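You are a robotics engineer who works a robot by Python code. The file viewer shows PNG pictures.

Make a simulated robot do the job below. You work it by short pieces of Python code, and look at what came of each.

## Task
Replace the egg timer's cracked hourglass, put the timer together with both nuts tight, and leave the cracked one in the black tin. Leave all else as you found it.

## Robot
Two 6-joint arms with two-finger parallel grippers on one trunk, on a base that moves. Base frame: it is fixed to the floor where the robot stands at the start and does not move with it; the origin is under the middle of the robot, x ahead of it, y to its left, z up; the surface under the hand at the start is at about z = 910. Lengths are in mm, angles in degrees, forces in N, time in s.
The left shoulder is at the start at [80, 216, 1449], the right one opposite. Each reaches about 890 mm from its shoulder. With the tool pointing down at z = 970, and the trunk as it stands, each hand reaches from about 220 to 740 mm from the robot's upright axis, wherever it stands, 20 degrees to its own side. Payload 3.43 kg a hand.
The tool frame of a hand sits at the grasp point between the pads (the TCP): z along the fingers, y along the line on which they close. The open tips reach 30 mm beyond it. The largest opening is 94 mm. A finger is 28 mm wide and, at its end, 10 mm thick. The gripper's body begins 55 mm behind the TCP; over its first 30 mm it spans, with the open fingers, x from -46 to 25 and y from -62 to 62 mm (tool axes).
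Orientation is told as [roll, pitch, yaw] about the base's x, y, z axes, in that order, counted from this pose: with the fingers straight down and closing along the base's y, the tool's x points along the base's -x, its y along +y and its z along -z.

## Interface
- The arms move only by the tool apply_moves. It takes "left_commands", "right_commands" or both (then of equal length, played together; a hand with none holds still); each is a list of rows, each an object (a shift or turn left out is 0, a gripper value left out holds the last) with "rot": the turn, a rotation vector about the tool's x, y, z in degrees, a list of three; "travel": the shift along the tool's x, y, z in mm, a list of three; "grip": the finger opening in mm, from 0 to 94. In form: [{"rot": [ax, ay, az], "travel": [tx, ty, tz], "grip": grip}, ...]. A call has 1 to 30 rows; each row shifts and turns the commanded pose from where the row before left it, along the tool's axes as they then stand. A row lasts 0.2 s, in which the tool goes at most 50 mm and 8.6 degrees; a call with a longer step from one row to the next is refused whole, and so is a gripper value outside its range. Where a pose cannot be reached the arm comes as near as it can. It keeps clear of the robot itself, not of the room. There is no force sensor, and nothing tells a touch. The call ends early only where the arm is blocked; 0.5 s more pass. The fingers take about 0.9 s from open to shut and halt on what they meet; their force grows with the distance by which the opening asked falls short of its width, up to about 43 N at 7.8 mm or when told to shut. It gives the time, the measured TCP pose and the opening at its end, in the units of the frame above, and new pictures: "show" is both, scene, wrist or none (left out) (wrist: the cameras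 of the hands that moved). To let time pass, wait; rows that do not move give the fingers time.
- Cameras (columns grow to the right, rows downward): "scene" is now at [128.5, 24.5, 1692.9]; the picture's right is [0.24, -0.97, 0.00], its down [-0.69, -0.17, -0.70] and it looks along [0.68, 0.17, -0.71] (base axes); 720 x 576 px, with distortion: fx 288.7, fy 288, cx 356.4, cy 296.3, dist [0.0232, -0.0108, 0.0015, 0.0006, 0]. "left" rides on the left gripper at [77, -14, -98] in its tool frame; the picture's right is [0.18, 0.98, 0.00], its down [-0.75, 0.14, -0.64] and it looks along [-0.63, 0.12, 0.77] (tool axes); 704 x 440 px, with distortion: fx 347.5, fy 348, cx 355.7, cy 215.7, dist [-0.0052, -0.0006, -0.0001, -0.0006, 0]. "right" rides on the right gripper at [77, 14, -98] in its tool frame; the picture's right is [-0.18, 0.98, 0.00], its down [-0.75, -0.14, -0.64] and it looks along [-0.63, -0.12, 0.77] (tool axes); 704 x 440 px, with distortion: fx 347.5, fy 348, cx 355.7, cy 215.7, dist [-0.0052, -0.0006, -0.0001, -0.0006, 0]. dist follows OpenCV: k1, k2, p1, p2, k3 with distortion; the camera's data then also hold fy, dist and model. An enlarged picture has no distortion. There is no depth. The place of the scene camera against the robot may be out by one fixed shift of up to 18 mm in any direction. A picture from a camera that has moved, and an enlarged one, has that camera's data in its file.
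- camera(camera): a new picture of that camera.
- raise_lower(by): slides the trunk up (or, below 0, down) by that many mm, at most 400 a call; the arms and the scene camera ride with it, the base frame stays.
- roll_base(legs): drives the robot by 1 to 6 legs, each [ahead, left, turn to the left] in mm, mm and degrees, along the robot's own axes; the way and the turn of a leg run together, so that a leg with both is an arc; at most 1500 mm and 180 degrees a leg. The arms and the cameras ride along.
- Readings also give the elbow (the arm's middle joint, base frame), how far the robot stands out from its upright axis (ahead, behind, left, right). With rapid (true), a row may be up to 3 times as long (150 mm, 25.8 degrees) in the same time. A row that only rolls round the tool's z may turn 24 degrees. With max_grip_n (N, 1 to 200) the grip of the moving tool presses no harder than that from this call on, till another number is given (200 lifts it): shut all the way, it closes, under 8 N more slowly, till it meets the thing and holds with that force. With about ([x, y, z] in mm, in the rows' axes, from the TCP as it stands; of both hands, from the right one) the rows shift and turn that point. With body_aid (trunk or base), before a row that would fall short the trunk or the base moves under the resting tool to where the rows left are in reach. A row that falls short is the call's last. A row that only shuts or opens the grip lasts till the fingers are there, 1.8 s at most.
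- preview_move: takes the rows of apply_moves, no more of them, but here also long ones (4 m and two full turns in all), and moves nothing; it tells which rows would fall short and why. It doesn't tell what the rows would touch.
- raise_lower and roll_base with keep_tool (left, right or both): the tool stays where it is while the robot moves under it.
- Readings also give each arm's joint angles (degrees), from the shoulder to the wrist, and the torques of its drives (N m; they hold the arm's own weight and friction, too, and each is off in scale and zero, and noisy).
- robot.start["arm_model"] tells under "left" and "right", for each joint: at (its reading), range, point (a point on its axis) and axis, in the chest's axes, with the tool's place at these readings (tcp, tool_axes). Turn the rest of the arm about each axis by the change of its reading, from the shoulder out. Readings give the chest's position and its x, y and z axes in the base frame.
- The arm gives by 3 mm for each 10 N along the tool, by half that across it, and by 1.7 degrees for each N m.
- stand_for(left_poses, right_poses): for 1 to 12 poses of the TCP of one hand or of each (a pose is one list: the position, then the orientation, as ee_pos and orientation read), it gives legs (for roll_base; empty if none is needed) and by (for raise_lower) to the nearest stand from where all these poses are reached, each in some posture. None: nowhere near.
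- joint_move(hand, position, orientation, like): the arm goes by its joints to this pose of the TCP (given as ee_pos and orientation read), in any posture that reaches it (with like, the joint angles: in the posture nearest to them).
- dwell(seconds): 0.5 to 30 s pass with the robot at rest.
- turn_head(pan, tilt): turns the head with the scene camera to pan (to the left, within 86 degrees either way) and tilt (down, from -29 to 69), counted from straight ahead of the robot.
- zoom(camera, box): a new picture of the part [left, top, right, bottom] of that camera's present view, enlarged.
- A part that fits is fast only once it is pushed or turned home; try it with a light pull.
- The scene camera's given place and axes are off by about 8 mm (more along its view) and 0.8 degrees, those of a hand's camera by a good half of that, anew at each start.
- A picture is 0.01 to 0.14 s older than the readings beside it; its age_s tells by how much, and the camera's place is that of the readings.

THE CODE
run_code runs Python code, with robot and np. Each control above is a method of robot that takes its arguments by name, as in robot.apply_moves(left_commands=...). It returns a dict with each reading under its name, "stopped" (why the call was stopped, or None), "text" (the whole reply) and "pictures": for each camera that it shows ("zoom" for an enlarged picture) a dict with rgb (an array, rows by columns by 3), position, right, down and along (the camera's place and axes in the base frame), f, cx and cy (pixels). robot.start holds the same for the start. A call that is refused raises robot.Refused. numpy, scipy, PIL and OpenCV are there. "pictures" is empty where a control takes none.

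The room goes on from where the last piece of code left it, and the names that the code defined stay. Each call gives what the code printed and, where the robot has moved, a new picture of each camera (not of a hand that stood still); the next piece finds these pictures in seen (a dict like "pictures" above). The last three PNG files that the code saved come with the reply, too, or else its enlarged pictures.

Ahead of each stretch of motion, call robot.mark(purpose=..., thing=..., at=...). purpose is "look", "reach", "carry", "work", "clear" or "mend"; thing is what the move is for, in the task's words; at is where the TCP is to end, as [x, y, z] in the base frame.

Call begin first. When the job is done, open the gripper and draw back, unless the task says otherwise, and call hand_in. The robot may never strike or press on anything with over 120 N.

Request:
begin()

```text
The code runs in /workdir/runs/start0.
time_s: 0.0
left_ee_pos: [451.6, 452.5, 999.6]
left_orientation: [0.0, -0.1, 0.1]
left_grip_width: 94.3
left_joint angles: [32.6, 15.7, 0.0, 98.2, 0.0, -114.0, -32.6]
left_joint torques: [0.51, 10.13, -0.78, 6.65, 0.05, -0.01, -0.04]
left_elbow: [193.4, 286.4, 1110.6]
right_ee_pos: [513.0, 7.1, 1000.2]
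right_orientation: [-0.1, 0.0, 0.0]
right_grip_width: 94.2
right_joint angles: [-27.2, 23.1, 0.0, 87.2, 0.0, -110.3, 27.2]
right_joint torques: [-0.99, 10.4, 0.62, 7.92, -0.12, 0.08, -0.12]
right_elbow: [235.0, -135.7, 1131.2]
trunk travel left (down, up): [-780.0, 60.0]
robot x, y, heading: [0.9, -1.3, -0.0]
stands out: [565.0, 332.0, 514.0, 310.0]
chest position: [-0.2, -0.2, 1447.9]
chest axes: [[1.0, 0.0, -0.0002], [0.0, 1.0, -0.0001], [0.0002, 0.0001, 1.0]]
head pan, tilt: [14.0, 45.3]
at 0 s; pictures: scene, right, left
```

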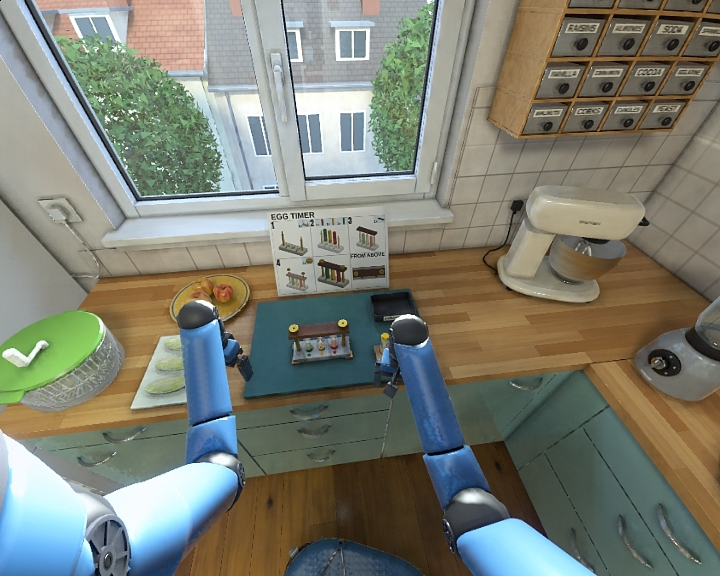

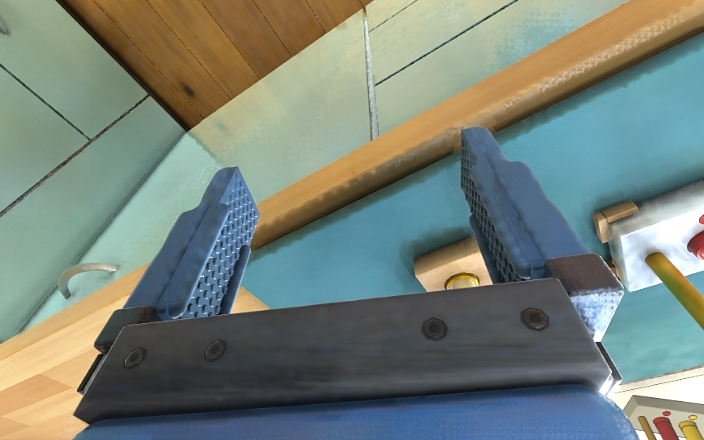

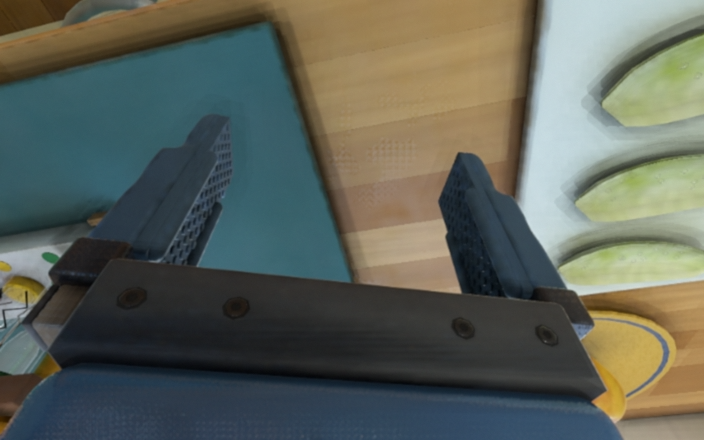

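```python
from PIL import Image
def save(p,name):
    Image.fromarray(p['rgb']).save(name)
print(robot.start.keys())
z1=robot.zoom(camera='scene',box=[262,200,398,305])
z2=robot.zoom(camera='scene',box=[275,300,375,380])
z3=robot.zoom(camera='scene',box=[340,280,460,400])
for i,z in enumerate([z1,z2,z3]):
    p=z['pictures']['zoom']; print(p['rgb'].shape,{k:v for k,v in p.items() if k!='rgb'}); save(p,f'z{i}.png')
print(robot.start['arm_model'])
```

```text
dict_keys(['stopped', 'text', 'time_s', 'left_ee_pos', 'left_orientation', 'left_grip_width', 'left_joint angles', 'left_joint torques', 'left_elbow', 'right_ee_pos', 'right_orientation', 'right_grip_width', 'right_joint angles', 'right_joint torques', 'right_elbow', 'trunk travel left (down, up)', 'robot x, y, heading', 'stands out', 'chest position', 'chest axes', 'head pan, tilt', 'pictures', 'arm_model'])
(579, 720, 3) {'position': array([ 128.5,   24.5, 1692.9]), 'right': array([ 0.2412, -0.9705,  0.    ]), 'down': array([-0.6896, -0.1714, -0.7037]), 'along': array([ 0.6829,  0.1697, -0.7105]), 'f': 1531.2, 'cx': 499.6, 'cy': 521.8, 'age_s': 0.102}
(579, 720, 3) {'position': array([ 128.5,   24.5, 1692.9]), 'right': array([ 0.2412, -0.9705,  0.    ]), 'down': array([-0.6896, -0.1714, -0.7037]), 'along': array([ 0.6829,  0.1697, -0.7105]), 'f': 2081.0, 'cx': 585.8, 'cy': -25.4, 'age_s': 0.102}
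(579, 720, 3) {'position': array([ 128.5,   24.5, 1692.9]), 'right': array([ 0.2412, -0.9705,  0.    ]), 'down': array([-0.6896, -0.1714, -0.7037]), 'along': array([ 0.6829,  0.1697, -0.7105]), 'f': 1393.7, 'cx': 150.2, 'cy': 78.7, 'age_s': 0.102}
{'left': {'at': [32.57, 15.74, 0.0, 98.23, 0.0, -113.96, -32.58], 'range': [[-107.0, 107.0], [-66.0, 124.0], [0.0, 0.0], [2.0, 147.0], [-164.0, 164.0], [-115.0, 115.0], [-172.0, 172.0]], 'point': [[79.6, 215.5, 102.1], [79.7, 215.5, 0.2], [104.5, 231.4, -104.4], [192.6, 287.6, -338.5], [283.5, 345.7, -331.0], [449.8, 452.0, -243.3], [449.8, 452.0, -313.3]], 'axis': [[-0.0002, -0.0001, 1.0], [0.5384, -0.8427, 0.0], [0.0, 0.0, 0.0], [0.5384, -0.8427, 0.0], [-0.7699, -0.4919, -0.4064], [0.5384, -0.8427, 0.0], [-0.0002, -0.0002, 1.0]], 'slides': [False, False, False, False, False, False, False], 'tcp': [449.9, 452.0, -448.3], 'tool_axes': [[-1.0, 0.0, -0.0002], [0.0, 1.0, 0.0002], [0.0002, 0.0002, -1.0]]}, 'right': {'at': [-27.24, 23.1, 0.0, 87.15, 0.0, -110.26, 27.24], 'range': [[-107.0, 107.0], [-66.0, 124.0], [0.0, 0.0], [2.0, 147.0], [-164.0, 164.0], [-115.0, 115.0], [-172.0, 172.0]], 'point': [[79.6, -215.8, 102.1], [79.7, -215.8, 0.2], [117.6, -196.2, -99.8], [236.5, -135.1, -318.6], [332.6, -85.6, -318.1], [512.7, 7.1, -243.3], [512.7, 7.1, -313.3]], 'axis': [[0.0002, 0.0001, -1.0], [0.4577, -0.8891, 0.0], [0.0, 0.0, 0.0], [0.4577, -0.8891, 0.0], [0.8341, 0.4293, 0.3464], [0.4577, -0.8891, 0.0001], [0.0002, 0.0, -1.0]], 'slides': [False, False, False, False, False, False, False], 'tcp': [512.8, 7.1, -448.3], 'tool_axes': [[-1.0, 0.0001, -0.0002], [0.0001, 1.0, 0.0], [0.0002, 0.0, -1.0]]}}
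at 0 s; pictures: z0.png, z1.png, z2.png
```

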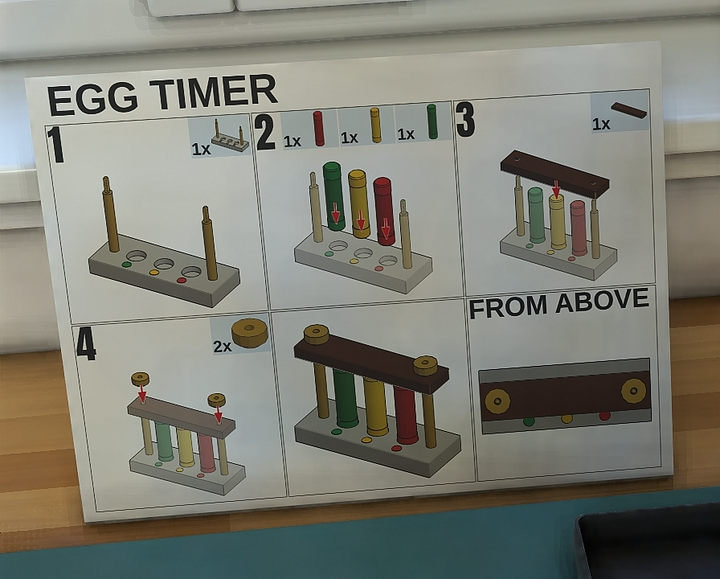

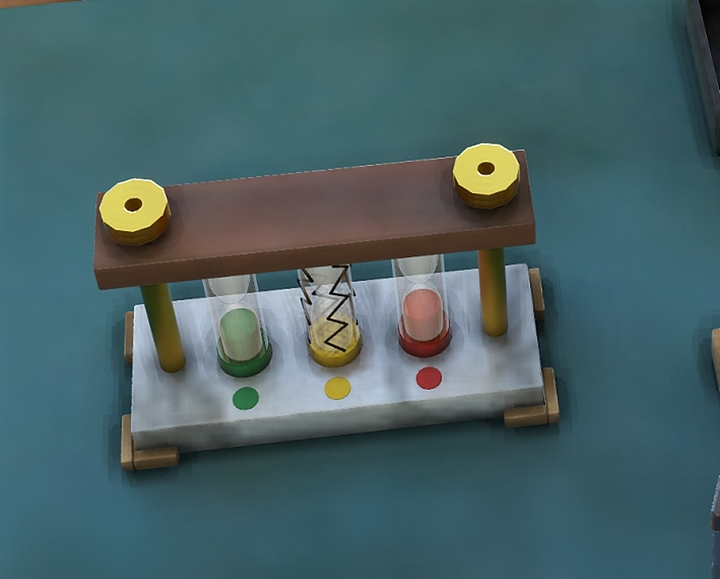

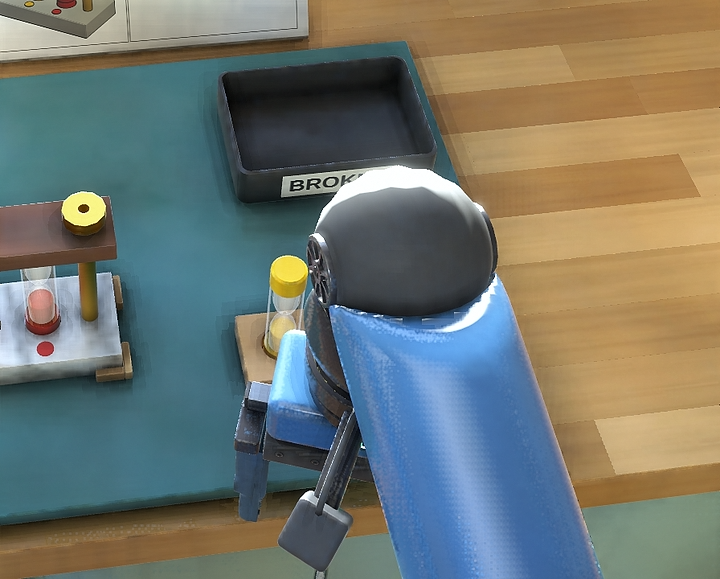

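```python
import cv2
from scipy.spatial.transform import Rotation as Rot
np.set_printoptions(precision=1,suppress=True,linewidth=150)
print({k:v for k,v in robot.start['pictures']['scene'].items() if k!='rgb'})
print({k:v for k,v in robot.start['pictures']['right'].items() if k!='rgb'})
def ray(p,u,v):
    if 'dist' in p and p['dist'] is not None:
        K=np.array([[p['f'],0,p['cx']],[0,p.get('fy',p['f']),p['cy']],[0,0,1.]])
        x,y=cv2.undistortPoints(np.array([[[u,v]]],float),K,np.array(p['dist'],float))[0,0]
    else:
        x=(u-p['cx'])/p['f']; y=(v-p['cy'])/p.get('fy',p['f'])
    d=np.array(p['right'])*x+np.array(p['down'])*y+np.array(p['along'])
    return np.array(p['position'],float),d/np.linalg.norm(d)
def onz(p,u,v,z):
    o,d=ray(p,u,v); return o+d*(z-o[2])/d[2]
def proj(p,X):
    X=np.atleast_2d(np.array(X,float))-np.array(p['position'])
    c=np.stack([X@np.array(p['right']),X@np.array(p['down']),X@np.array(p['along'])],1)
    K=np.array([[p['f'],0,p['cx']],[0,p.get('fy',p['f']),p['cy']],[0,0,1.]])
    dist=np.array(p['dist'],float) if 'dist' in p and p['dist'] is not None else np.zeros(5)
    uv,_=cv2.projectPoints(c,np.zeros(3),np.zeros(3),K,dist)
    return uv[:,0,:].squeeze()
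def tri(*obs):
    A=np.zeros((3,3));b=np.zeros(3);rs=[]
    for p,u,v in obs:
        o,d=ray(p,u,v);M=np.eye(3)-np.outer(d,d);A+=M;b+=M@o;rs.append((o,M))
    X=np.linalg.solve(A,b)
    return X,[round(float(np.linalg.norm(M@(X-o))),2) for o,M in rs]
Z1,Z2,Z3=[z['pictures']['zoom'] for z in (z1,z2,z3)]
for n,uv in dict(bFL=(133,449),bFR=(544,407)).items(): print(n,onz(Z2,*uv,913))
for z in (925,930):
  for n,uv in dict(tFL=(132,431),tFR=(543,388),tBR=(527,265),tBL=(134,305),postL=(172,366),postR=(495,330),g=(245,398),y=(338,388),r=(428,378)).items(): print(n,onz(Z2,*uv,z))
for z in (990,1000,1010,1020,1030):
  print(z,onz(Z2,133,205,z),onz(Z2,486,168,z),onz(Z3,289,268,z))
print('spare base',onz(Z3,283,345,925))
for uv in [(220,73),(405,55),(437,160),(236,175)]: print('tin',onz(Z3,*uv,940))
a=robot.zoom(camera='right',box=[400,150,704,340]);save(a['pictures']['zoom'],'a.png')
b=robot.zoom(camera='left',box=[0,200,200,400]);save(b['pictures']['zoom'],'b.png')
c=robot.zoom(camera='scene',box=[230,270,470,420]);save(c['pictures']['zoom'],'c.png')
```

```text
{'position': array([ 128.5,   24.5, 1692.9]), 'right': array([ 0.2, -1. ,  0. ]), 'down': array([-0.7, -0.2, -0.7]), 'along': array([ 0.7,  0.2, -0.7]), 'f': 288.7, 'cx': 356.4, 'cy': 296.3, 'fy': 288.0, 'dist': array([ 0., -0.,  0.,  0.,  0.]), 'model': 'radial', 'age_s': 0.102}
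{'position': array([ 435.6,   21.1, 1097.7]), 'right': array([ 0.2,  1. , -0. ]), 'down': array([ 0.8, -0.1,  0.6]), 'along': array([ 0.6, -0.1, -0.8]), 'f': 347.5, 'cx': 355.7, 'cy': 215.7, 'fy': 348.0, 'dist': array([-0., -0., -0., -0.,  0.]), 'model': 'radial', 'age_s': 0.125}
bFL [552.3 330.6 913. ]
bFR [615.3 164.3 913. ]
tFL [553.9 329.7 925. ]
tFR [617. 165. 925.]
tBR [679.1 189.  925. ]
tBL [615.1 354.4 925. ]
postL [588.8 325.6 925. ]
postR [641.2 193.5 925. ]
g [581.  288.7 925. ]
y [595.6 251.4 925. ]
r [609.9 215.  925. ]
tFL [551.1 327.7 930. ]
tFR [613.8 164.1 930. ]
tBR [675.5 187.9 930. ]
tBL [612.  352.2 930. ]
postL [585.8 323.6 930. ]
postR [637.9 192.4 930. ]
g [578.1 287.  930. ]
y [592.5 249.9 930. ]
r [606.8 213.7 930. ]
990 [622.5 347.1 990. ] [678.6 206.  990. ] [663.3  67.9 990. ]
1000 [ 615.4  342.6 1000. ] [ 670.8  203.4 1000. ] [ 655.6   67.3 1000. ]
1010 [ 608.4  338.  1010. ] [ 663.   200.8 1010. ] [ 648.    66.7 1010. ]
1020 [ 601.4  333.4 1020. ] [ 655.1  198.2 1020. ] [ 640.4   66.  1020. ]
1030 [ 594.4  328.8 1030. ] [ 647.3  195.6 1030. ] [ 632.8   65.4 1030. ]
spare base [650.3  64.9 925. ]
tin [870.9 154.1 940. ]
tin [924.7  19.3 940. ]
tin [822.1 -15.6 940. ]
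tin [773.3 121.8 940. ]
at 0 s; pictures: a.png, b.png, c.png
```

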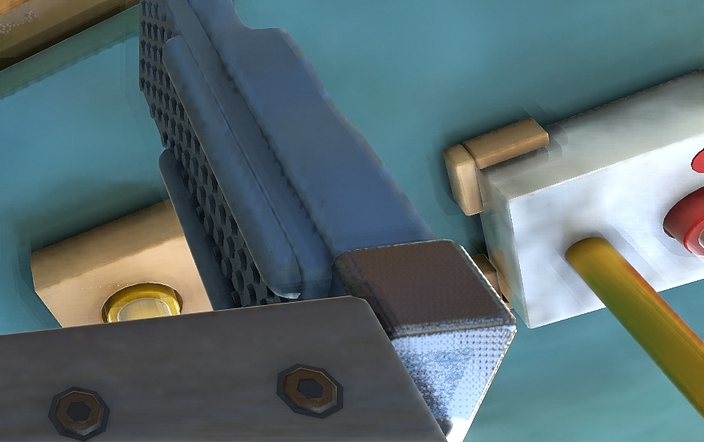

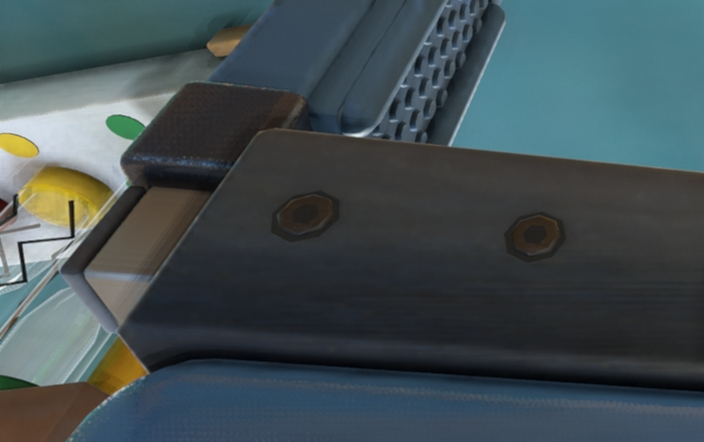

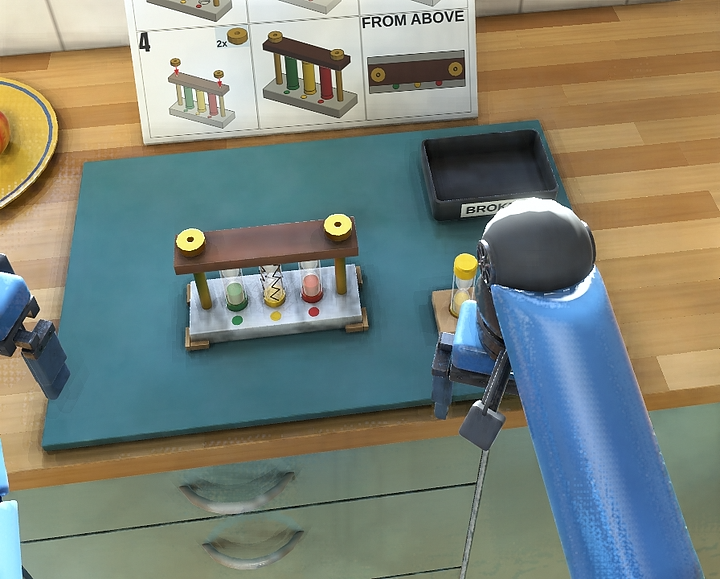

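```python
np.set_printoptions(precision=2,suppress=True,linewidth=150)
A=a['pictures']['zoom'];B=b['pictures']['zoom']
print('top FR',tri((Z2,543,388),(A,511,197)))
print('top BR',tri((Z2,527,265),(A,531,327)))
print('block corner',tri((Z2,555,397),(A,455,150)))
print('green dot',tri((Z2,245,398),(B,126,127)))
print('yellow dot',tri((Z2,338,388),(B,15,146)))
n1=robot.zoom(camera='scene',box=[282,316,312,346])['pictures']['zoom'];save(n1,'a.png')
n2=robot.zoom(camera='scene',box=[328,310,358,340])['pictures']['zoom'];save(n2,'b.png')
n3=robot.zoom(camera='scene',box=[366,322,406,372])['pictures']['zoom'];save(n3,'c.png')
```

```text
top FR (array([613.56, 161.93, 934.86]), [2.81, 2.81])
top BR (array([673.75, 184.52, 936.66]), [3.31, 3.31])
block corner (array([624.66, 162.4 , 906.54]), [0.84, 0.84])
green dot (array([566.17, 280.08, 949.86]), [0.21, 0.21])
yellow dot (array([581.33, 244.46, 948.9 ]), [0.28, 0.28])
at 0 s; pictures: a.png, b.png, c.png
```

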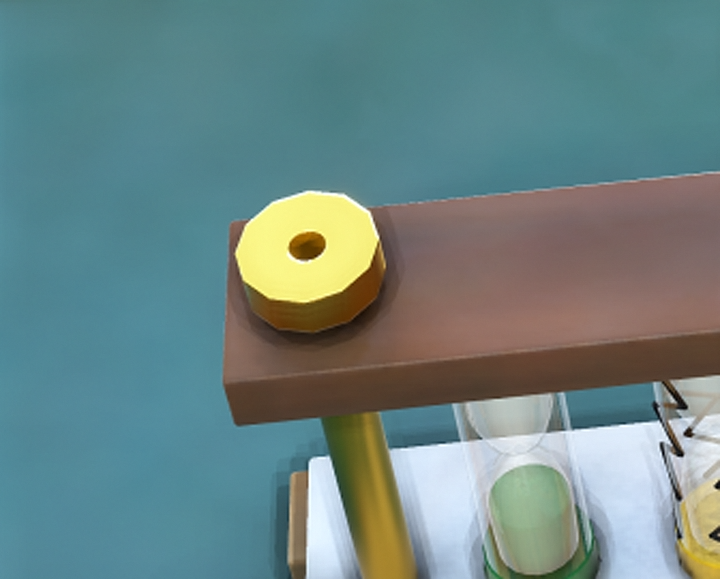

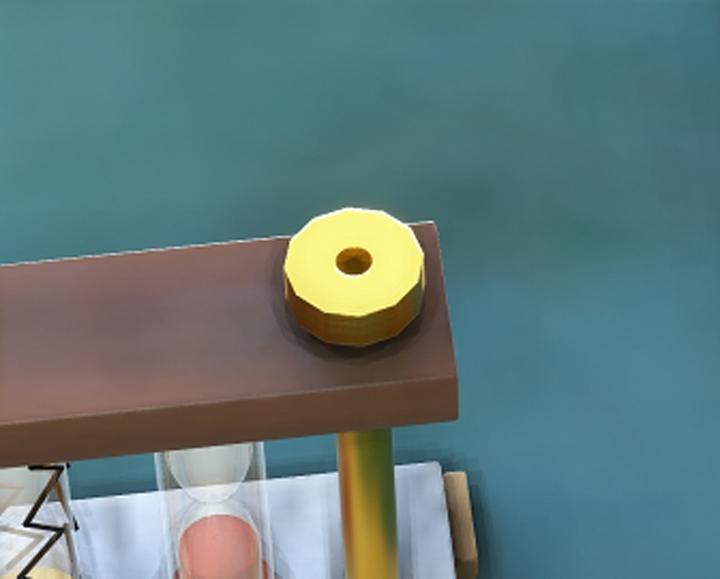

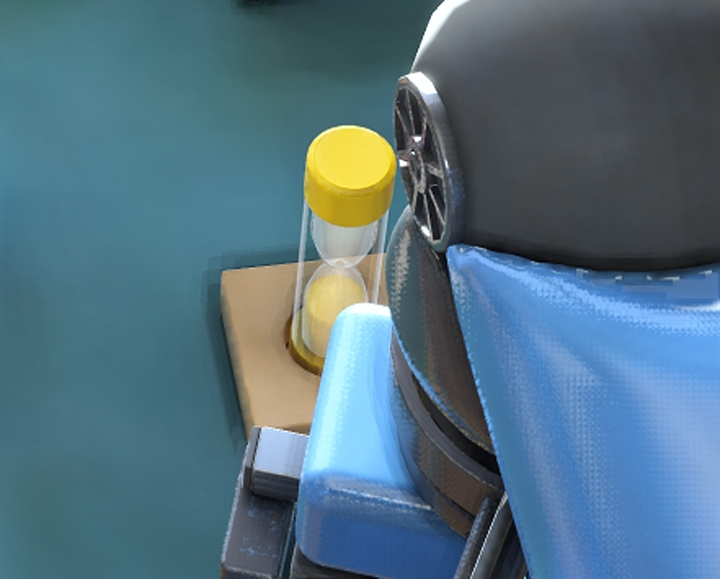

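```python
R0=np.diag([-1.,1,-1])
def ori2R(o): return Rot.from_euler('xyz',o,degrees=True).as_matrix()@R0
def R2ori(R): return Rot.from_matrix(R@R0).as_euler('xyz',degrees=True)
state=dict(robot.start)
def upd(r):
    global state
    for k,v in r.items():
        if k not in('pictures',): state[k]=v
    return r
def pose(h): return np.array(state[h+'_ee_pos'],float),ori2R(state[h+'_orientation'])
def rows_from(p,R,poses,grips=None):
    rows=[]
    for i,(q,S) in enumerate(poses):
        row={'travel':[float(x) for x in R.T@(np.array(q)-p)],'rot':[float(x) for x in Rot.from_matrix(R.T@S).as_rotvec(degrees=True)]}
        if grips is not None and grips[i] is not None: row['grip']=float(grips[i])
        rows.append(row);p=np.array(q,float);R=S
    return rows
def show(r,hs=('left','right')):
    print('t',r.get('time_s'),'stopped',r.get('stopped'))
    for h in hs:
        print(h,r[h+'_ee_pos'],r[h+'_orientation'],'grip',r[h+'_grip_width'],'\n  q',r[h+'_joint angles'],'\n  tq',r[h+'_joint torques'])
    print('chest',r['chest position'])
def prev(h,wps):
    p,R=pose(h)
    r=robot.preview_move(**{h+'_commands':rows_from(p,R,[(np.array(w[:3],float),ori2R(w[3:])) for w in wps])})
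    print(r['text'])
prev('left',[[500,400,1080,0,0,-50],[560,340,1130,0,0,-100],[580,320,1130,0,0,-150],[580,320,1070,0,0,-150]])
prev('right',[[540,50,1080,0,0,-40],[600,130,1130,0,0,-80],[630,190,1130,0,0,-125],[630,190,1070,0,0,-125]])
```

```text
left hand would fall short: row 1, 2, 3, 4 (row 1: joint 5 at its end (1 is at the shoulder); short by 95.0 mm and 44.0 degrees; the last pose is in reach with the trunk moved by 50.0 mm; with body_aid the robot looks for a place from which the rows are in reach)
right hand would fall short: row 1, 2, 3, 4 (row 1: joint 5 at its end (1 is at the shoulder); short by 35.0 mm and 15.0 degrees; the last pose is in reach with the trunk moved by -150.0 mm; with body_aid the robot looks for a place from which the rows are in reach)
at 0 s; pictures: scene
```

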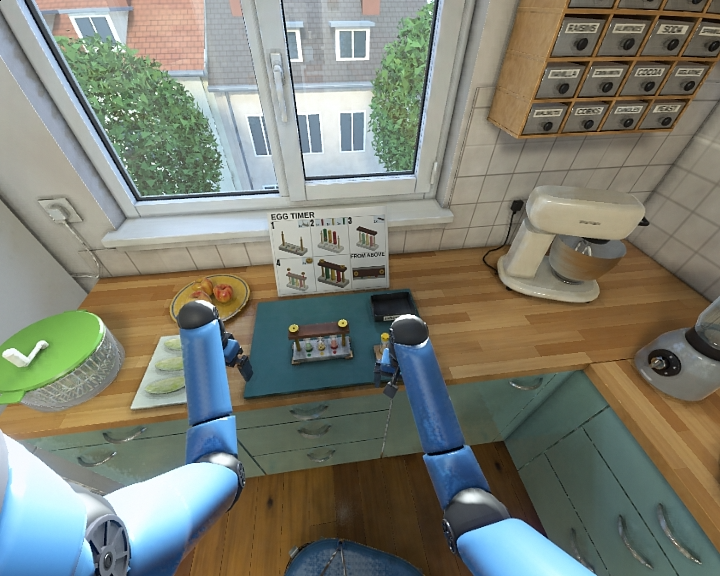

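```python
S0=robot.start['pictures']['scene']
for n,uv,z in [('edgeL',(20,437),910),('edgeM',(300,402),910),('edgeR',(580,366),910),('spinner top',(45,345),1060),('spinner rim R',(103,322),1040),('spinner base R',(122,360),915),('matFL',(245,396),915),('matBL',(258,302),915),('matBR',(410,289),915),('sheetL',(278,296),912),('sheetR',(389,288),912),('basefront',(345,540),300)]:
    print(n,onz(S0,*uv,z))
L1,L2=364.2,319.8
def margins(sh,P,zc):
    r=np.hypot(P[0]-sh[0],P[1]-sh[1]); zw=P[2]+205-zc
    d=np.hypot(r,zw)
    reach=L1+L2-d
    if reach<=0: return reach,0,r
    a=np.arctan2(zw,r)+np.arccos((d*d+L2*L2-L1*L1)/(2*d*L2))
    return reach,18.3-np.degrees(a),r
def stand(x,y,h):
    c,s=np.cos(np.radians(h)),np.sin(np.radians(h))
    return {'left':(x+80*c-216*s,y+80*s+216*c),'right':(x+80*c+216*s,y+80*s-216*c)}
nutL=(580,320);nutR=(632,190);mid=(606,255);spare=(640,63);tinp=(812,70)
tasks=[('left',nutL,1125),('left',nutL,1065),('left',mid,1120),('left',(560,400),945),('right',nutR,1125),('right',mid,1085),('right',mid,1030),('right',spare,1065),('right',(600,130),945),('right',tinp,1010)]
best=[]
for x in range(-40,200,10):
  for y in range(-200,200,10):
    for h in range(0,50,3):
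        sh=stand(x,y,h); 
        sc=[]
        for i,(hh,P,z) in enumerate(tasks):
            zc=1508 if i<len(tasks)-1 else 1430
            m=margins(sh[hh],(*P,z),zc); sc.append(min(m[0]/4,m[1]))
        best.append((min(sc),x,y,h))
best.sort(reverse=True);print(best[:12])
_,x,y,h=best[0];sh=stand(x,y,h)
for hh,P,z in tasks: print(hh,P,z,np.array(margins(sh[hh],(*P,z),1508)),np.array(margins(sh[hh],(*P,z),1430)))
```

```text
edgeL [182.52 925.71 910.  ]
edgeM [439.41 264.01 910.  ]
edgeR [ 755.41 -522.44  910.  ]
spinner top [ 366.89  925.22 1060.  ]
spinner rim R [ 478.03  868.77 1040.  ]
spinner base R [433.61 846.24 915.  ]
matFL [417.08 419.18 915.  ]
matBL [759.34 557.73 915.  ]
matBR [965.35  17.83 915.  ]
sheetL [808.8 501.1 912. ]
sheetR [954.42  98.15 912.  ]
basefront [234.03  94.26 300.  ]
[(np.float64(2.1737767141016775), 70, -60, 27), (np.float64(2.1668460320939396), 70, -50, 27), (np.float64(2.1630534801549572), 90, -90, 30), (np.float64(2.0798408758810183), 60, -40, 27), (np.float64(2.029516042389009), 90, -80, 30), (np.float64(2.011958570259491), 80, -80, 27), (np.float64(2.0070612940296257), 100, -110, 30), (np.float64(1.948049697302075), 100, -100, 30), (np.float64(1.9259405967188457), 80, -70, 30), (np.float64(1.852371713604505), 120, -120, 33), (np.float64(1.7203258372886978), 130, -140, 33), (np.float64(1.7105756387853646), 50, -20, 27)]
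left (580, 320) 1125 [ 98.61   2.53 557.68] [117.43  -8.21 557.68]
left (580, 320) 1065 [ 77.66  11.83 557.68] [103.83  -0.08 557.68]
left (606, 255) 1120 [ 85.96   4.95 569.35] [105.05  -5.85 569.35]
left (560, 400) 945 [ 14.16  38.13 566.15] [ 52.39  20.44 566.15]
right (632, 190) 1125 [ 91.71   3.55 564.91] [110.3   -7.15 564.91]
right (606, 255) 1085 [ 48.44  15.14 597.  ] [ 70.8   3.3 597. ]
right (606, 255) 1030 [ 27.54  25.43 597.  ] [ 55.96  11.39 597.  ]
right (640, 63) 1065 [140.78   3.92 488.31] [170.15  -8.24 488.31]
right (600, 130) 945 [ 69.14  26.05 499.89] [111.04  11.94 499.89]
right (812, 70) 1010 [-20.03   0.   640.17] [  8.7   27.1  640.17]
at 0 s; pictures: none, as the robot has not moved
```

```python
def opt(tasks,zcs):
    best=[]
    for x in range(-40,220,10):
      for y in range(-240,200,10):
        if x*.929+y*.37>130: continue
        for h in range(-6,60,3):
            sh=stand(x,y,h)
            for zc in zcs:
                sc=[]
                for hh,P,z in tasks:
                    m=margins(sh[hh],(*P,z),zc); sc.append(min(m[0]/4,m[1]))
                best.append((round(float(min(sc)),1),x,y,h,zc))
    best.sort(reverse=True);print(best[:10])
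    _,x,y,h,zc=best[0];sh=stand(x,y,h)
    for hh,P,z in tasks: print(hh,P,z,np.array(margins(sh[hh],(*P,z),zc)))
tasksC=[('left',nutL,1125),('left',nutL,1065),('left',nutR,1125),('left',nutR,1065),('left',mid,1120),('left',(520,330),945),('right',mid,1085),('right',mid,1030),('right',spare,1060),('right',tinp,1015)]
opt(tasksC,[1508,1490])
```

```text
[(3.1, 130, -170, 39, 1508), (3.1, 120, -180, 42, 1508), (3.0, 140, -180, 39, 1508), (3.0, 130, -160, 36, 1508), (3.0, 120, -160, 39, 1508), (3.0, 110, -150, 39, 1508), (2.9, 150, -170, 36, 1508), (2.9, 140, -160, 36, 1508), (2.9, 130, -150, 36, 1508), (2.9, 110, -130, 36, 1508)]
left (580, 320) 1125 [ 67.66   7.54 590.08]
left (580, 320) 1065 [ 47.73  17.22 590.08]
left (632, 190) 1125 [ 64.9    8.04 592.96]
left (632, 190) 1065 [ 45.06  17.79 592.96]
left (606, 255) 1120 [ 68.79   7.82 587.37]
left (520, 330) 945 [ 33.89  32.34 542.66]
right (606, 255) 1085 [ 36.64  17.83 609.55]
right (606, 255) 1030 [ 16.11  29.12 609.55]
right (640, 63) 1060 [155.62   3.09 469.19]
right (812, 70) 1015 [ 16.98  30.21 601.64]
at 0 s; pictures: none, as the robot has not moved
```

```python
robot.mark(purpose='reach',thing='left nut of the egg timer',at=[580,320,1070])
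r=upd(robot.raise_lower(by=58,keep_tool='right'));show(r)
th=np.radians(36);c,s=np.cos(th/2),np.sin(th/2);k=np.sin(th/2)/(th/2)
leg=[float((125*c-145*s)/k),float((-125*s-145*c)/k),36.]
r=upd(robot.roll_base(legs=[leg],keep_tool='both'));print(r['text'])
```

```text
t 1.5 stopped None
left [450.1, 452.7, 1055.6] [0.0, -0.1, 0.1] grip 94.3 
  q [32.6, 15.9, 0.0, 98.2, 0.0, -114.1, -32.6] 
  tq [0.5, 10.48, -0.06, 6.75, 0.1, -0.13, 0.01]
right [512.7, 7.1, 1000.1] [-0.1, 0.0, 0.0] grip 94.2 
  q [-27.2, 21.7, 0.0, 79.1, 0.0, -100.8, 27.3] 
  tq [-1.11, 9.81, 0.69, 8.37, -0.12, 0.03, -0.09]
chest [0.9, 0.7, 1505.0]
time_s: 7.2
left_ee_pos: [444.5, 456.8, 1057.2]
left_orientation: [0.1, -0.2, 0.4]
left_grip_width: 94.3
left_joint angles: [8.1, 31.8, 0.0, 73.2, 0.0, -104.9, -44.0]
left_joint torques: [0.44, 13.01, -0.18, 6.98, 0.1, -0.06, -0.06]
left_elbow: [221.0, 235.8, 1214.8]
right_ee_pos: [510.3, 12.1, 1000.4]
right_orientation: [-0.1, 0.0, 0.5]
right_grip_width: 94.2
right_joint angles: [-19.0, -1.3, 0.0, 109.4, -0.1, -108.3, 54.9]
right_joint torques: [-1.51, 5.2, 0.77, 7.98, -0.11, 0.09, -0.11]
right_elbow: [333.3, -245.7, 1144.4]
trunk travel left (down, up): [-836.0, 4.0]
robot x, y, heading: [119.9, -138.1, 36.3]
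stands out: [663.0, 402.0, 379.0, 373.0]
chest position: [124.7, -142.2, 1505.3]
chest axes: [[0.8052, 0.593, -0.0002], [-0.593, 0.8052, -0.0003], [-0.0001, 0.0004, 1.0]]
head pan, tilt: [14.0, 45.3]
at 7 s; pictures: scene, right, left
```

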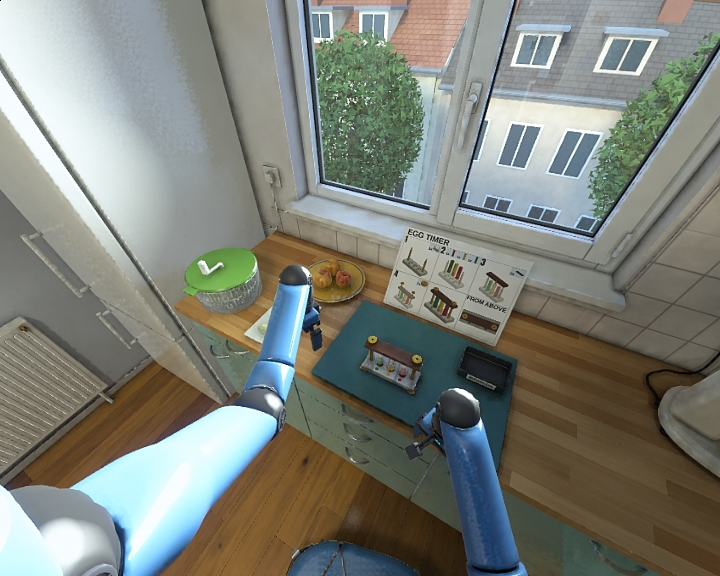

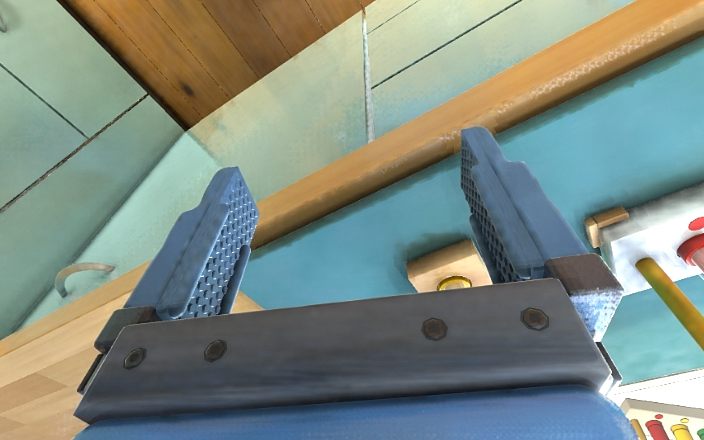

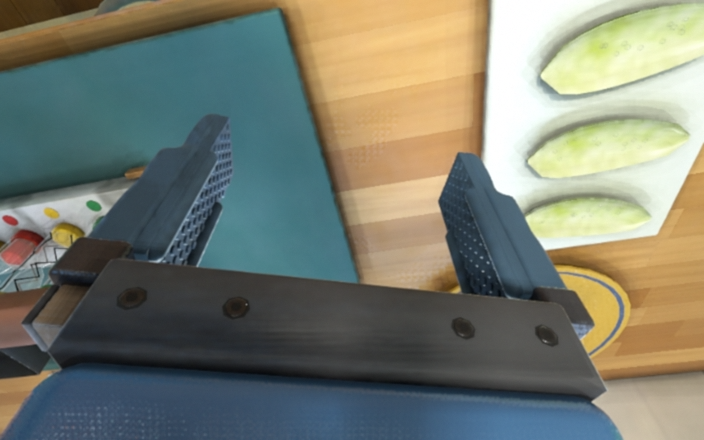

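```python
def zoom(cam,box,name=None):
    p=robot.zoom(camera=cam,box=[int(x) for x in box])['pictures']['zoom']
    if name: save(p,name)
    return p
Z4=zoom('scene',[345,325,440,401],'a.png')
B2=zoom('left',[0,150,200,330],'b.png')
L0=seen['left'];Rr0=seen['right']
print({k:v for k,v in Z4.items() if k!='rgb'})
```

```text
{'position': array([ 212.5,  -46.6, 1749.3]), 'right': array([ 0.77, -0.64,  0.  ]), 'down': array([-0.45, -0.55, -0.7 ]), 'along': array([ 0.45,  0.54, -0.71]), 'f': 2194.3, 'cx': 86.7, 'cy': -216.7, 'age_s': 0.126}
at 7 s; pictures: a.png, b.png
```

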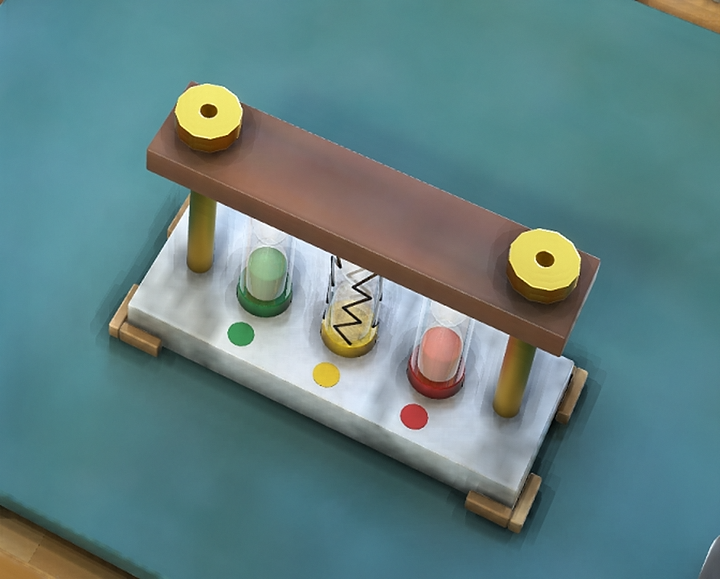

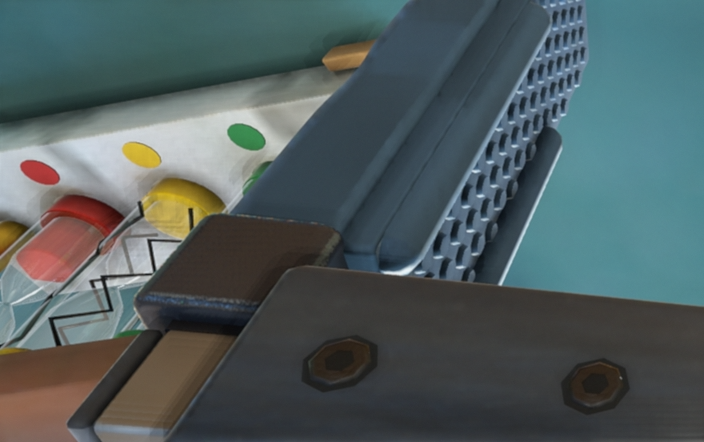

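```python
print('nutL',tri((Z2,133,205),(Z4,209,111)))
print('nutR',tri((Z2,486,168),(Z4,544,259)))
for n,a_,b_,c_,d_ in [('g',(245,398),(241,334),(246,137),(126,127)),('y',(338,388),(326,374.5),(141.5,155),(15,146)),('r',(428,378),(414,416.5),(40,172.5),None)]:
    print(n,'ss',tri((Z2,*a_),(Z4,*b_)),'sl',tri((Z4,*b_),(B2,*c_)), tri((B,*d_),(B2,*c_)) if d_ else '')
for z in (935,940,945,950):
    print(z,onz(Z4,199,267,z),onz(Z4,507,410,z),onz(Z4,127,314,z),onz(Z4,513,487,z))
for z in (1040,1050,1060):
    print(z,onz(Z4,209,111,z),onz(Z4,544,259,z))
```

```text
nutL (array([ 571.72,  313.05, 1060.81]), [1.52, 1.52])
nutR (array([ 620.34,  185.53, 1062.91]), [1.72, 1.72])
g ss (array([562.38, 276.79, 954.9 ]), [1.71, 1.71]) sl (array([565.6 , 278.39, 948.4 ]), [1.26, 1.26]) (array([566.85, 278.97, 948.95]), [0.26, 0.26])
y ss (array([575.53, 240.65, 956.38]), [1.52, 1.52]) sl (array([580.35, 243.21, 947.35]), [1.51, 1.51]) (array([579.25, 246.29, 950.56]), [0.3, 0.3])
r ss (array([591.15, 206.36, 953.13]), [1.75, 1.75]) sl (array([595.17, 207.68, 946.42]), [1.78, 1.78]) 
935 [578.25 318.51 935.  ] [629.98 188.26 935.  ] [539.65 320.79 935.  ] [606.96 163.85 935.  ]
940 [576.   316.27 940.  ] [627.42 186.82 940.  ] [537.64 318.54 940.  ] [604.54 162.56 940.  ]
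945 [573.75 314.03 945.  ] [624.85 185.38 945.  ] [535.64 316.28 945.  ] [602.11 161.27 945.  ]
950 [571.51 311.79 950.  ] [622.29 183.94 950.  ] [533.63 314.03 950.  ] [599.69 159.98 950.  ]
1040 [ 581.71  322.22 1040.  ] [ 632.86  191.54 1040.  ]
1050 [ 576.5   317.02 1050.  ] [ 626.94  188.19 1050.  ]
1060 [ 571.3   311.82 1060.  ] [ 621.01  184.83 1060.  ]
at 7 s; pictures: none, as the robot has not moved
```

```python
from scipy.interpolate import PchipInterpolator
def cur6(h):
    p=np.array(state[h+'_ee_pos'],float);o=np.array(state[h+'_orientation'],float)
    q=state[h+'_joint angles'];hd=state['robot x, y, heading'][2]
    y=hd+(q[0]+q[6])*(1 if h=='left' else -1)
    o[2]+=360*round((y-o[2])/360)
    return np.r_[p,o]
def plan(h,wps,v=35.,w=8.,n=None,start=None):
    P=np.array([cur6(h) if start is None else start]+[list(x) for x in wps],float)
    seg=[max(np.linalg.norm(b[:3]-a[:3])/v,np.linalg.norm(b[3:]-a[3:])/w,1e-3) for a,b in zip(P[:-1],P[1:])]
    T=np.r_[0,np.cumsum(seg)]
    f=PchipInterpolator(T,P,axis=0)
    tt=np.linspace(0,T[-1],600);Q=f(tt)
    ds=np.maximum(np.linalg.norm(np.diff(Q[:,:3],axis=0),axis=1)/v,np.linalg.norm(np.diff(Q[:,3:],axis=0),axis=1)/w)+1e-9
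    S=np.r_[0,np.cumsum(ds)]
    N=n or max(1,int(np.ceil(S[-1])))
    return P[0],f(np.interp(np.linspace(0,S[-1],N+1)[1:],S,tt))
def mkrows(s,Q,grip=None,gfrom=0):
    g=None
    if grip is not None: g=[grip if i>=gfrom else None for i in range(len(Q))]
    return rows_from(s[:3],ori2R(s[3:]),[(q[:3],ori2R(q[3:])) for q in Q],g)
def go(h,wps,grip=None,v=35.,w=8.,n=None,gfrom=0,preview=False,start=None,**kw):
    s,Q=plan(h,wps,v,w,n,start);rows=mkrows(s,Q,grip,gfrom)
    if preview:
        print(len(rows),robot.preview_move(**{h+'_commands':rows[:30]})['text']);return
    for i in range(0,len(rows),30):
        r=upd(robot.apply_moves(**{h+'_commands':rows[i:i+30]},**kw))
        if r['stopped']: print(r['text']);break
    show(r,(h,));return r
def snap(cam,name=None):
    r=robot.camera(camera=cam);p=r['pictures'][cam]
    p['tcp']=pose(cam) if cam!='scene' else None
    if name: save(p,name)
    return p
def zoomat(cam,X,half=60,name=None,p=None):
    p=p or robot.camera(camera=cam)['pictures'][cam]
    u,v=proj(p,X);H,W=p['rgb'].shape[:2];hh=half*H/W
    u=min(max(u,half),W-half);v=min(max(v,hh),H-hh)
    z=zoom(cam,[u-half,v-hh,u+half,v+hh],name);z['tcp']=pose(cam) if cam!='scene' else None
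    return z
wp=[[480,415,1105,0,0,-22],[535,355,1122,0,0,-50]]
go('left',wp+[[572,313,1125,0,0,-95],[572,313,1100,0,0,-140]],preview=True)
robot.mark(purpose='reach',thing='left nut of the egg timer',at=[572,313,1076])
r=go('left',wp,grip=54)
P1=snap('left');P1z=zoomat('left',[572,313,1057],90,'a.png')
```

```text
18 every row is in reach
t 9.2 stopped None
left [534.1, 353.2, 1121.6] [0.2, 0.0, -50.0] grip 53.7 
  q [-6.2, 35.8, 0.0, 78.1, 0.0, -113.8, -80.1] 
  tq [1.21, 14.4, -0.55, 6.61, 0.16, 0.08, 0.03]
chest [124.8, -142.3, 1505.3]
at 9 s; pictures: scene, left, a.png
```

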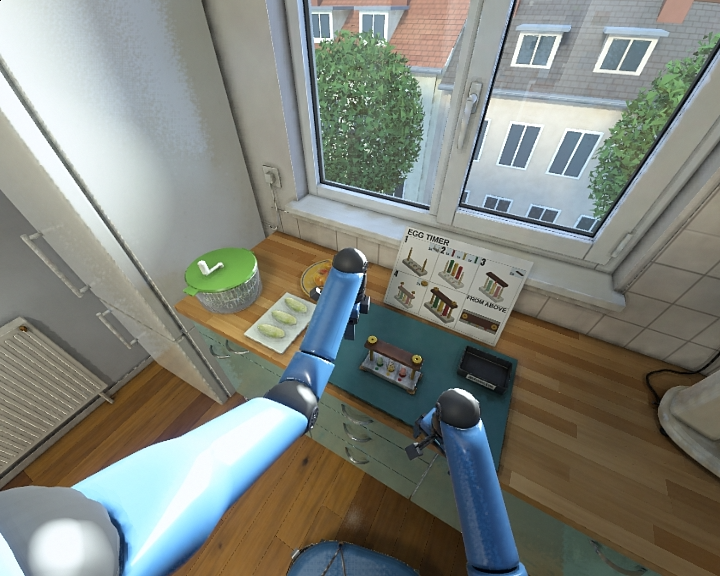

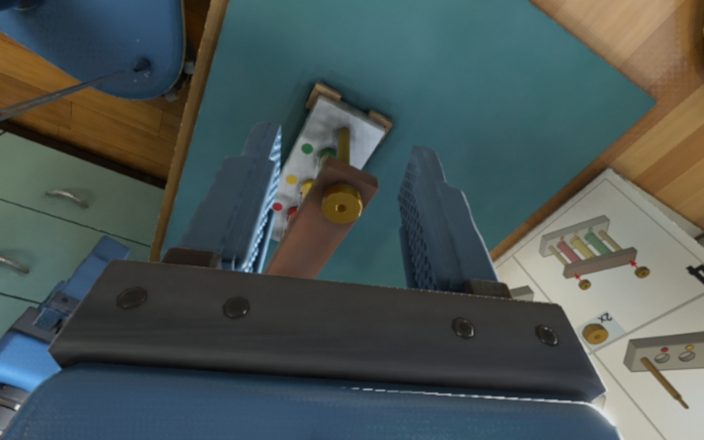

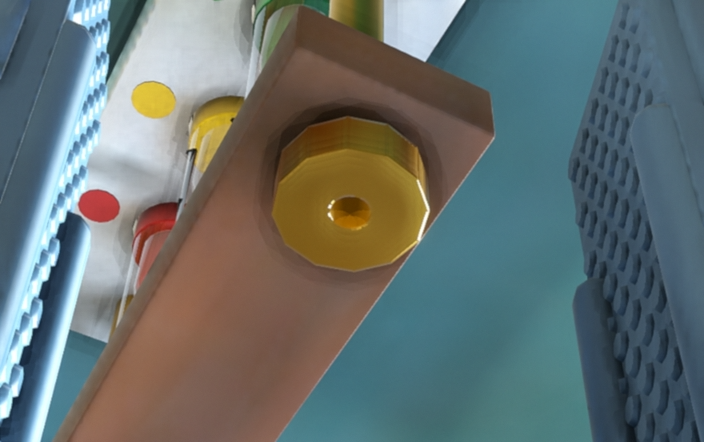

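```python
P1w=zoom('left',[230,70,450,270],'a.png');P1w['tcp']=pose('left')
print(onz(P1z,350,214,1057),onz(P1z,153.5,100,948),onz(P1z,99,206,948))
r=go('left',[[565,320,1122,0,0,-97]])
P2=snap('left');P2z=zoomat('left',[572,313,1057],90,'b.png')
P2w=zoom('left',[180,20,500,220],'c.png');P2w['tcp']=pose('left')
```

```text
[ 570.49  313.87 1057.  ] [578.48 240.63 948.  ] [592.33 206.37 948.  ]
t 10.8 stopped None
left [567.1, 320.9, 1123.5] [-0.2, -0.1, -97.1] grip 53.7 
  q [-10.8, 38.3, 0.0, 73.6, -0.1, -112.2, -122.7] 
  tq [1.02, 14.63, 0.21, 7.01, 0.07, 0.03, 0.03]
chest [125.1, -142.7, 1505.3]
at 11 s; pictures: scene, left, a.png, b.png, c.png
```

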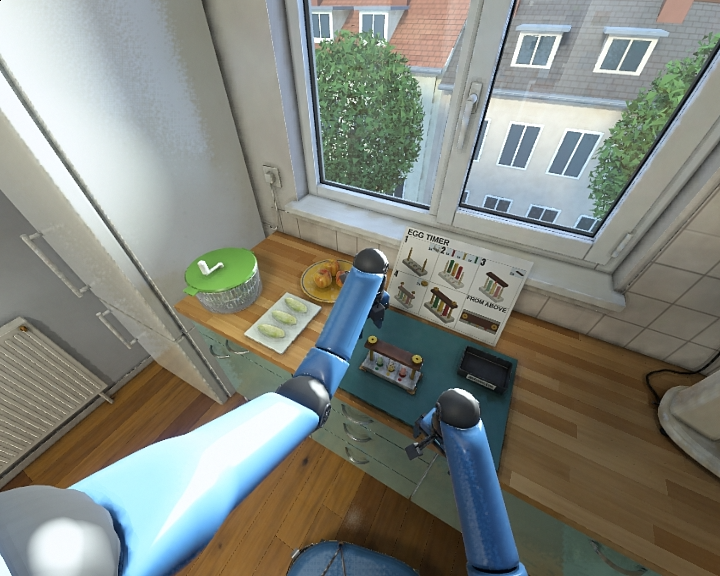

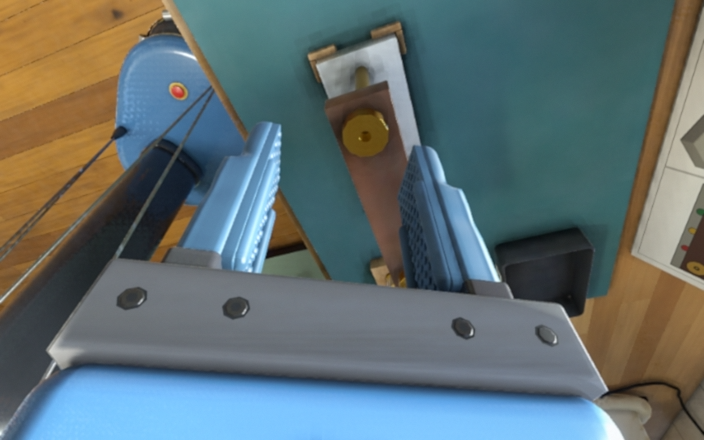

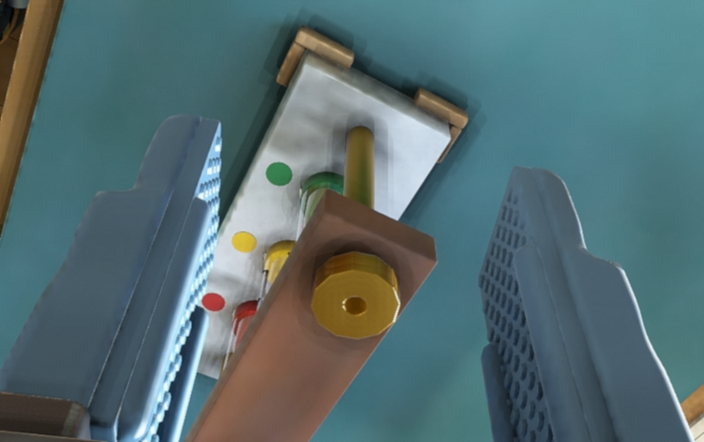

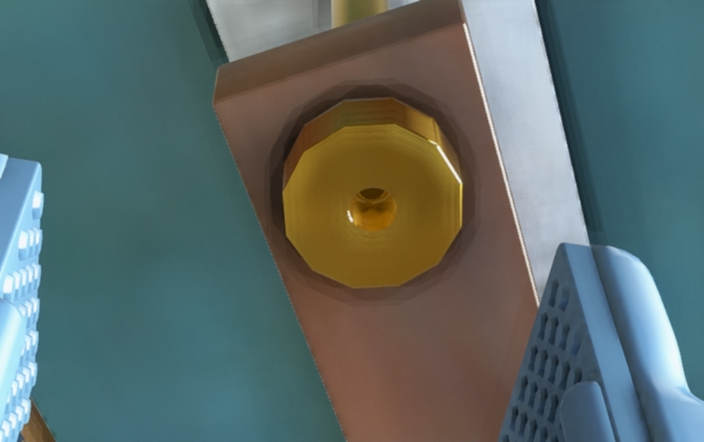

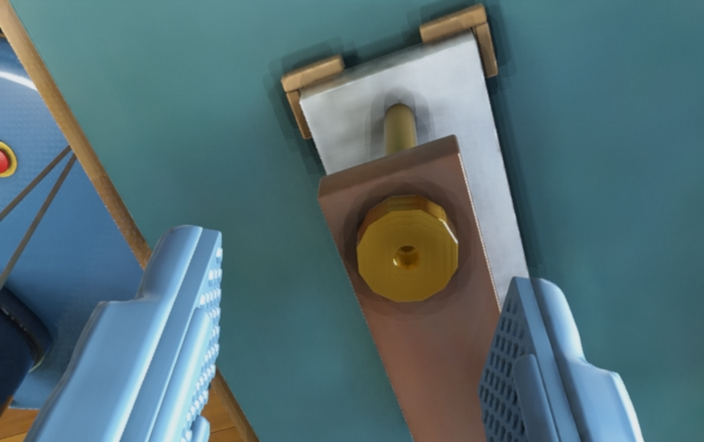

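```python
print(tri((P1z,350,213),(P2z,373,207)))
print(tri((P1z,494,136),(P2z,465,24)),tri((P1z,296,39),(P2z,213,106)),tri((P1z,303,5),(P2z,218,68)))
# track the commanded pose from here on
cmd={'left':np.array([566.0,320.9,1122.6,0,0,-97.1]),'right':cur6('right')}
log={'left':[],'right':[]}
def mv(h,wps,grip=None,quiet=False,**kw):
    r=go(h,wps,grip=grip,start=cmd[h],**kw)
    if kw.get('preview'): return
    cmd[h]=np.array(wps[-1],float)
    d=cur6(h)-cmd[h];log[h].append((cmd[h].copy(),d));print('  meas-cmd',d)
    return r
_zoom0=zoom
def zoom(cam,box,name=None):
    p=_zoom0(cam,box,name)
    if cam!='scene': p['tcp']=pose(cam);p['cmd']=cmd[cam].copy()
    return p
for p in (P2,P2z,P2w): p['cmd']=cmd['left'].copy()
for p in (P1,P1z,P1w): p['cmd']=np.array([535.1,354.1,1122.2,0,0,-50.])
r=mv('left',[[571,314,1104,0,0,-141]])
P3=snap('left');P3z=zoomat('left',[571,314,1057],90,'b.png')
P3w=zoom('left',[180,20,500,220],'c.png')
```

```text
(array([ 574.99,  310.51, 1048.84]), [0.86, 0.86])
(array([ 586.3 ,  331.73, 1034.49]), [0.68, 0.68]) (array([ 551.7 ,  318.12, 1034.02]), [0.2, 0.2]) (array([ 551.69,  319.34, 1024.24]), [0.65, 0.65])
t 12.4 stopped None
left [570.9, 315.0, 1105.0] [-0.4, -0.2, -140.9] grip 53.7 
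  q [-11.7, 37.9, 0.0, 71.1, -0.3, -109.3, -165.7] 
  tq [0.19, 13.88, -0.4, 7.26, 0.13, -0.01, 0.01]
chest [125.0, -142.5, 1505.3]
  meas-cmd [-0.1  1.   1.  -0.4 -0.2  0.1]
at 12 s; pictures: scene, left, b.png, c.png
```

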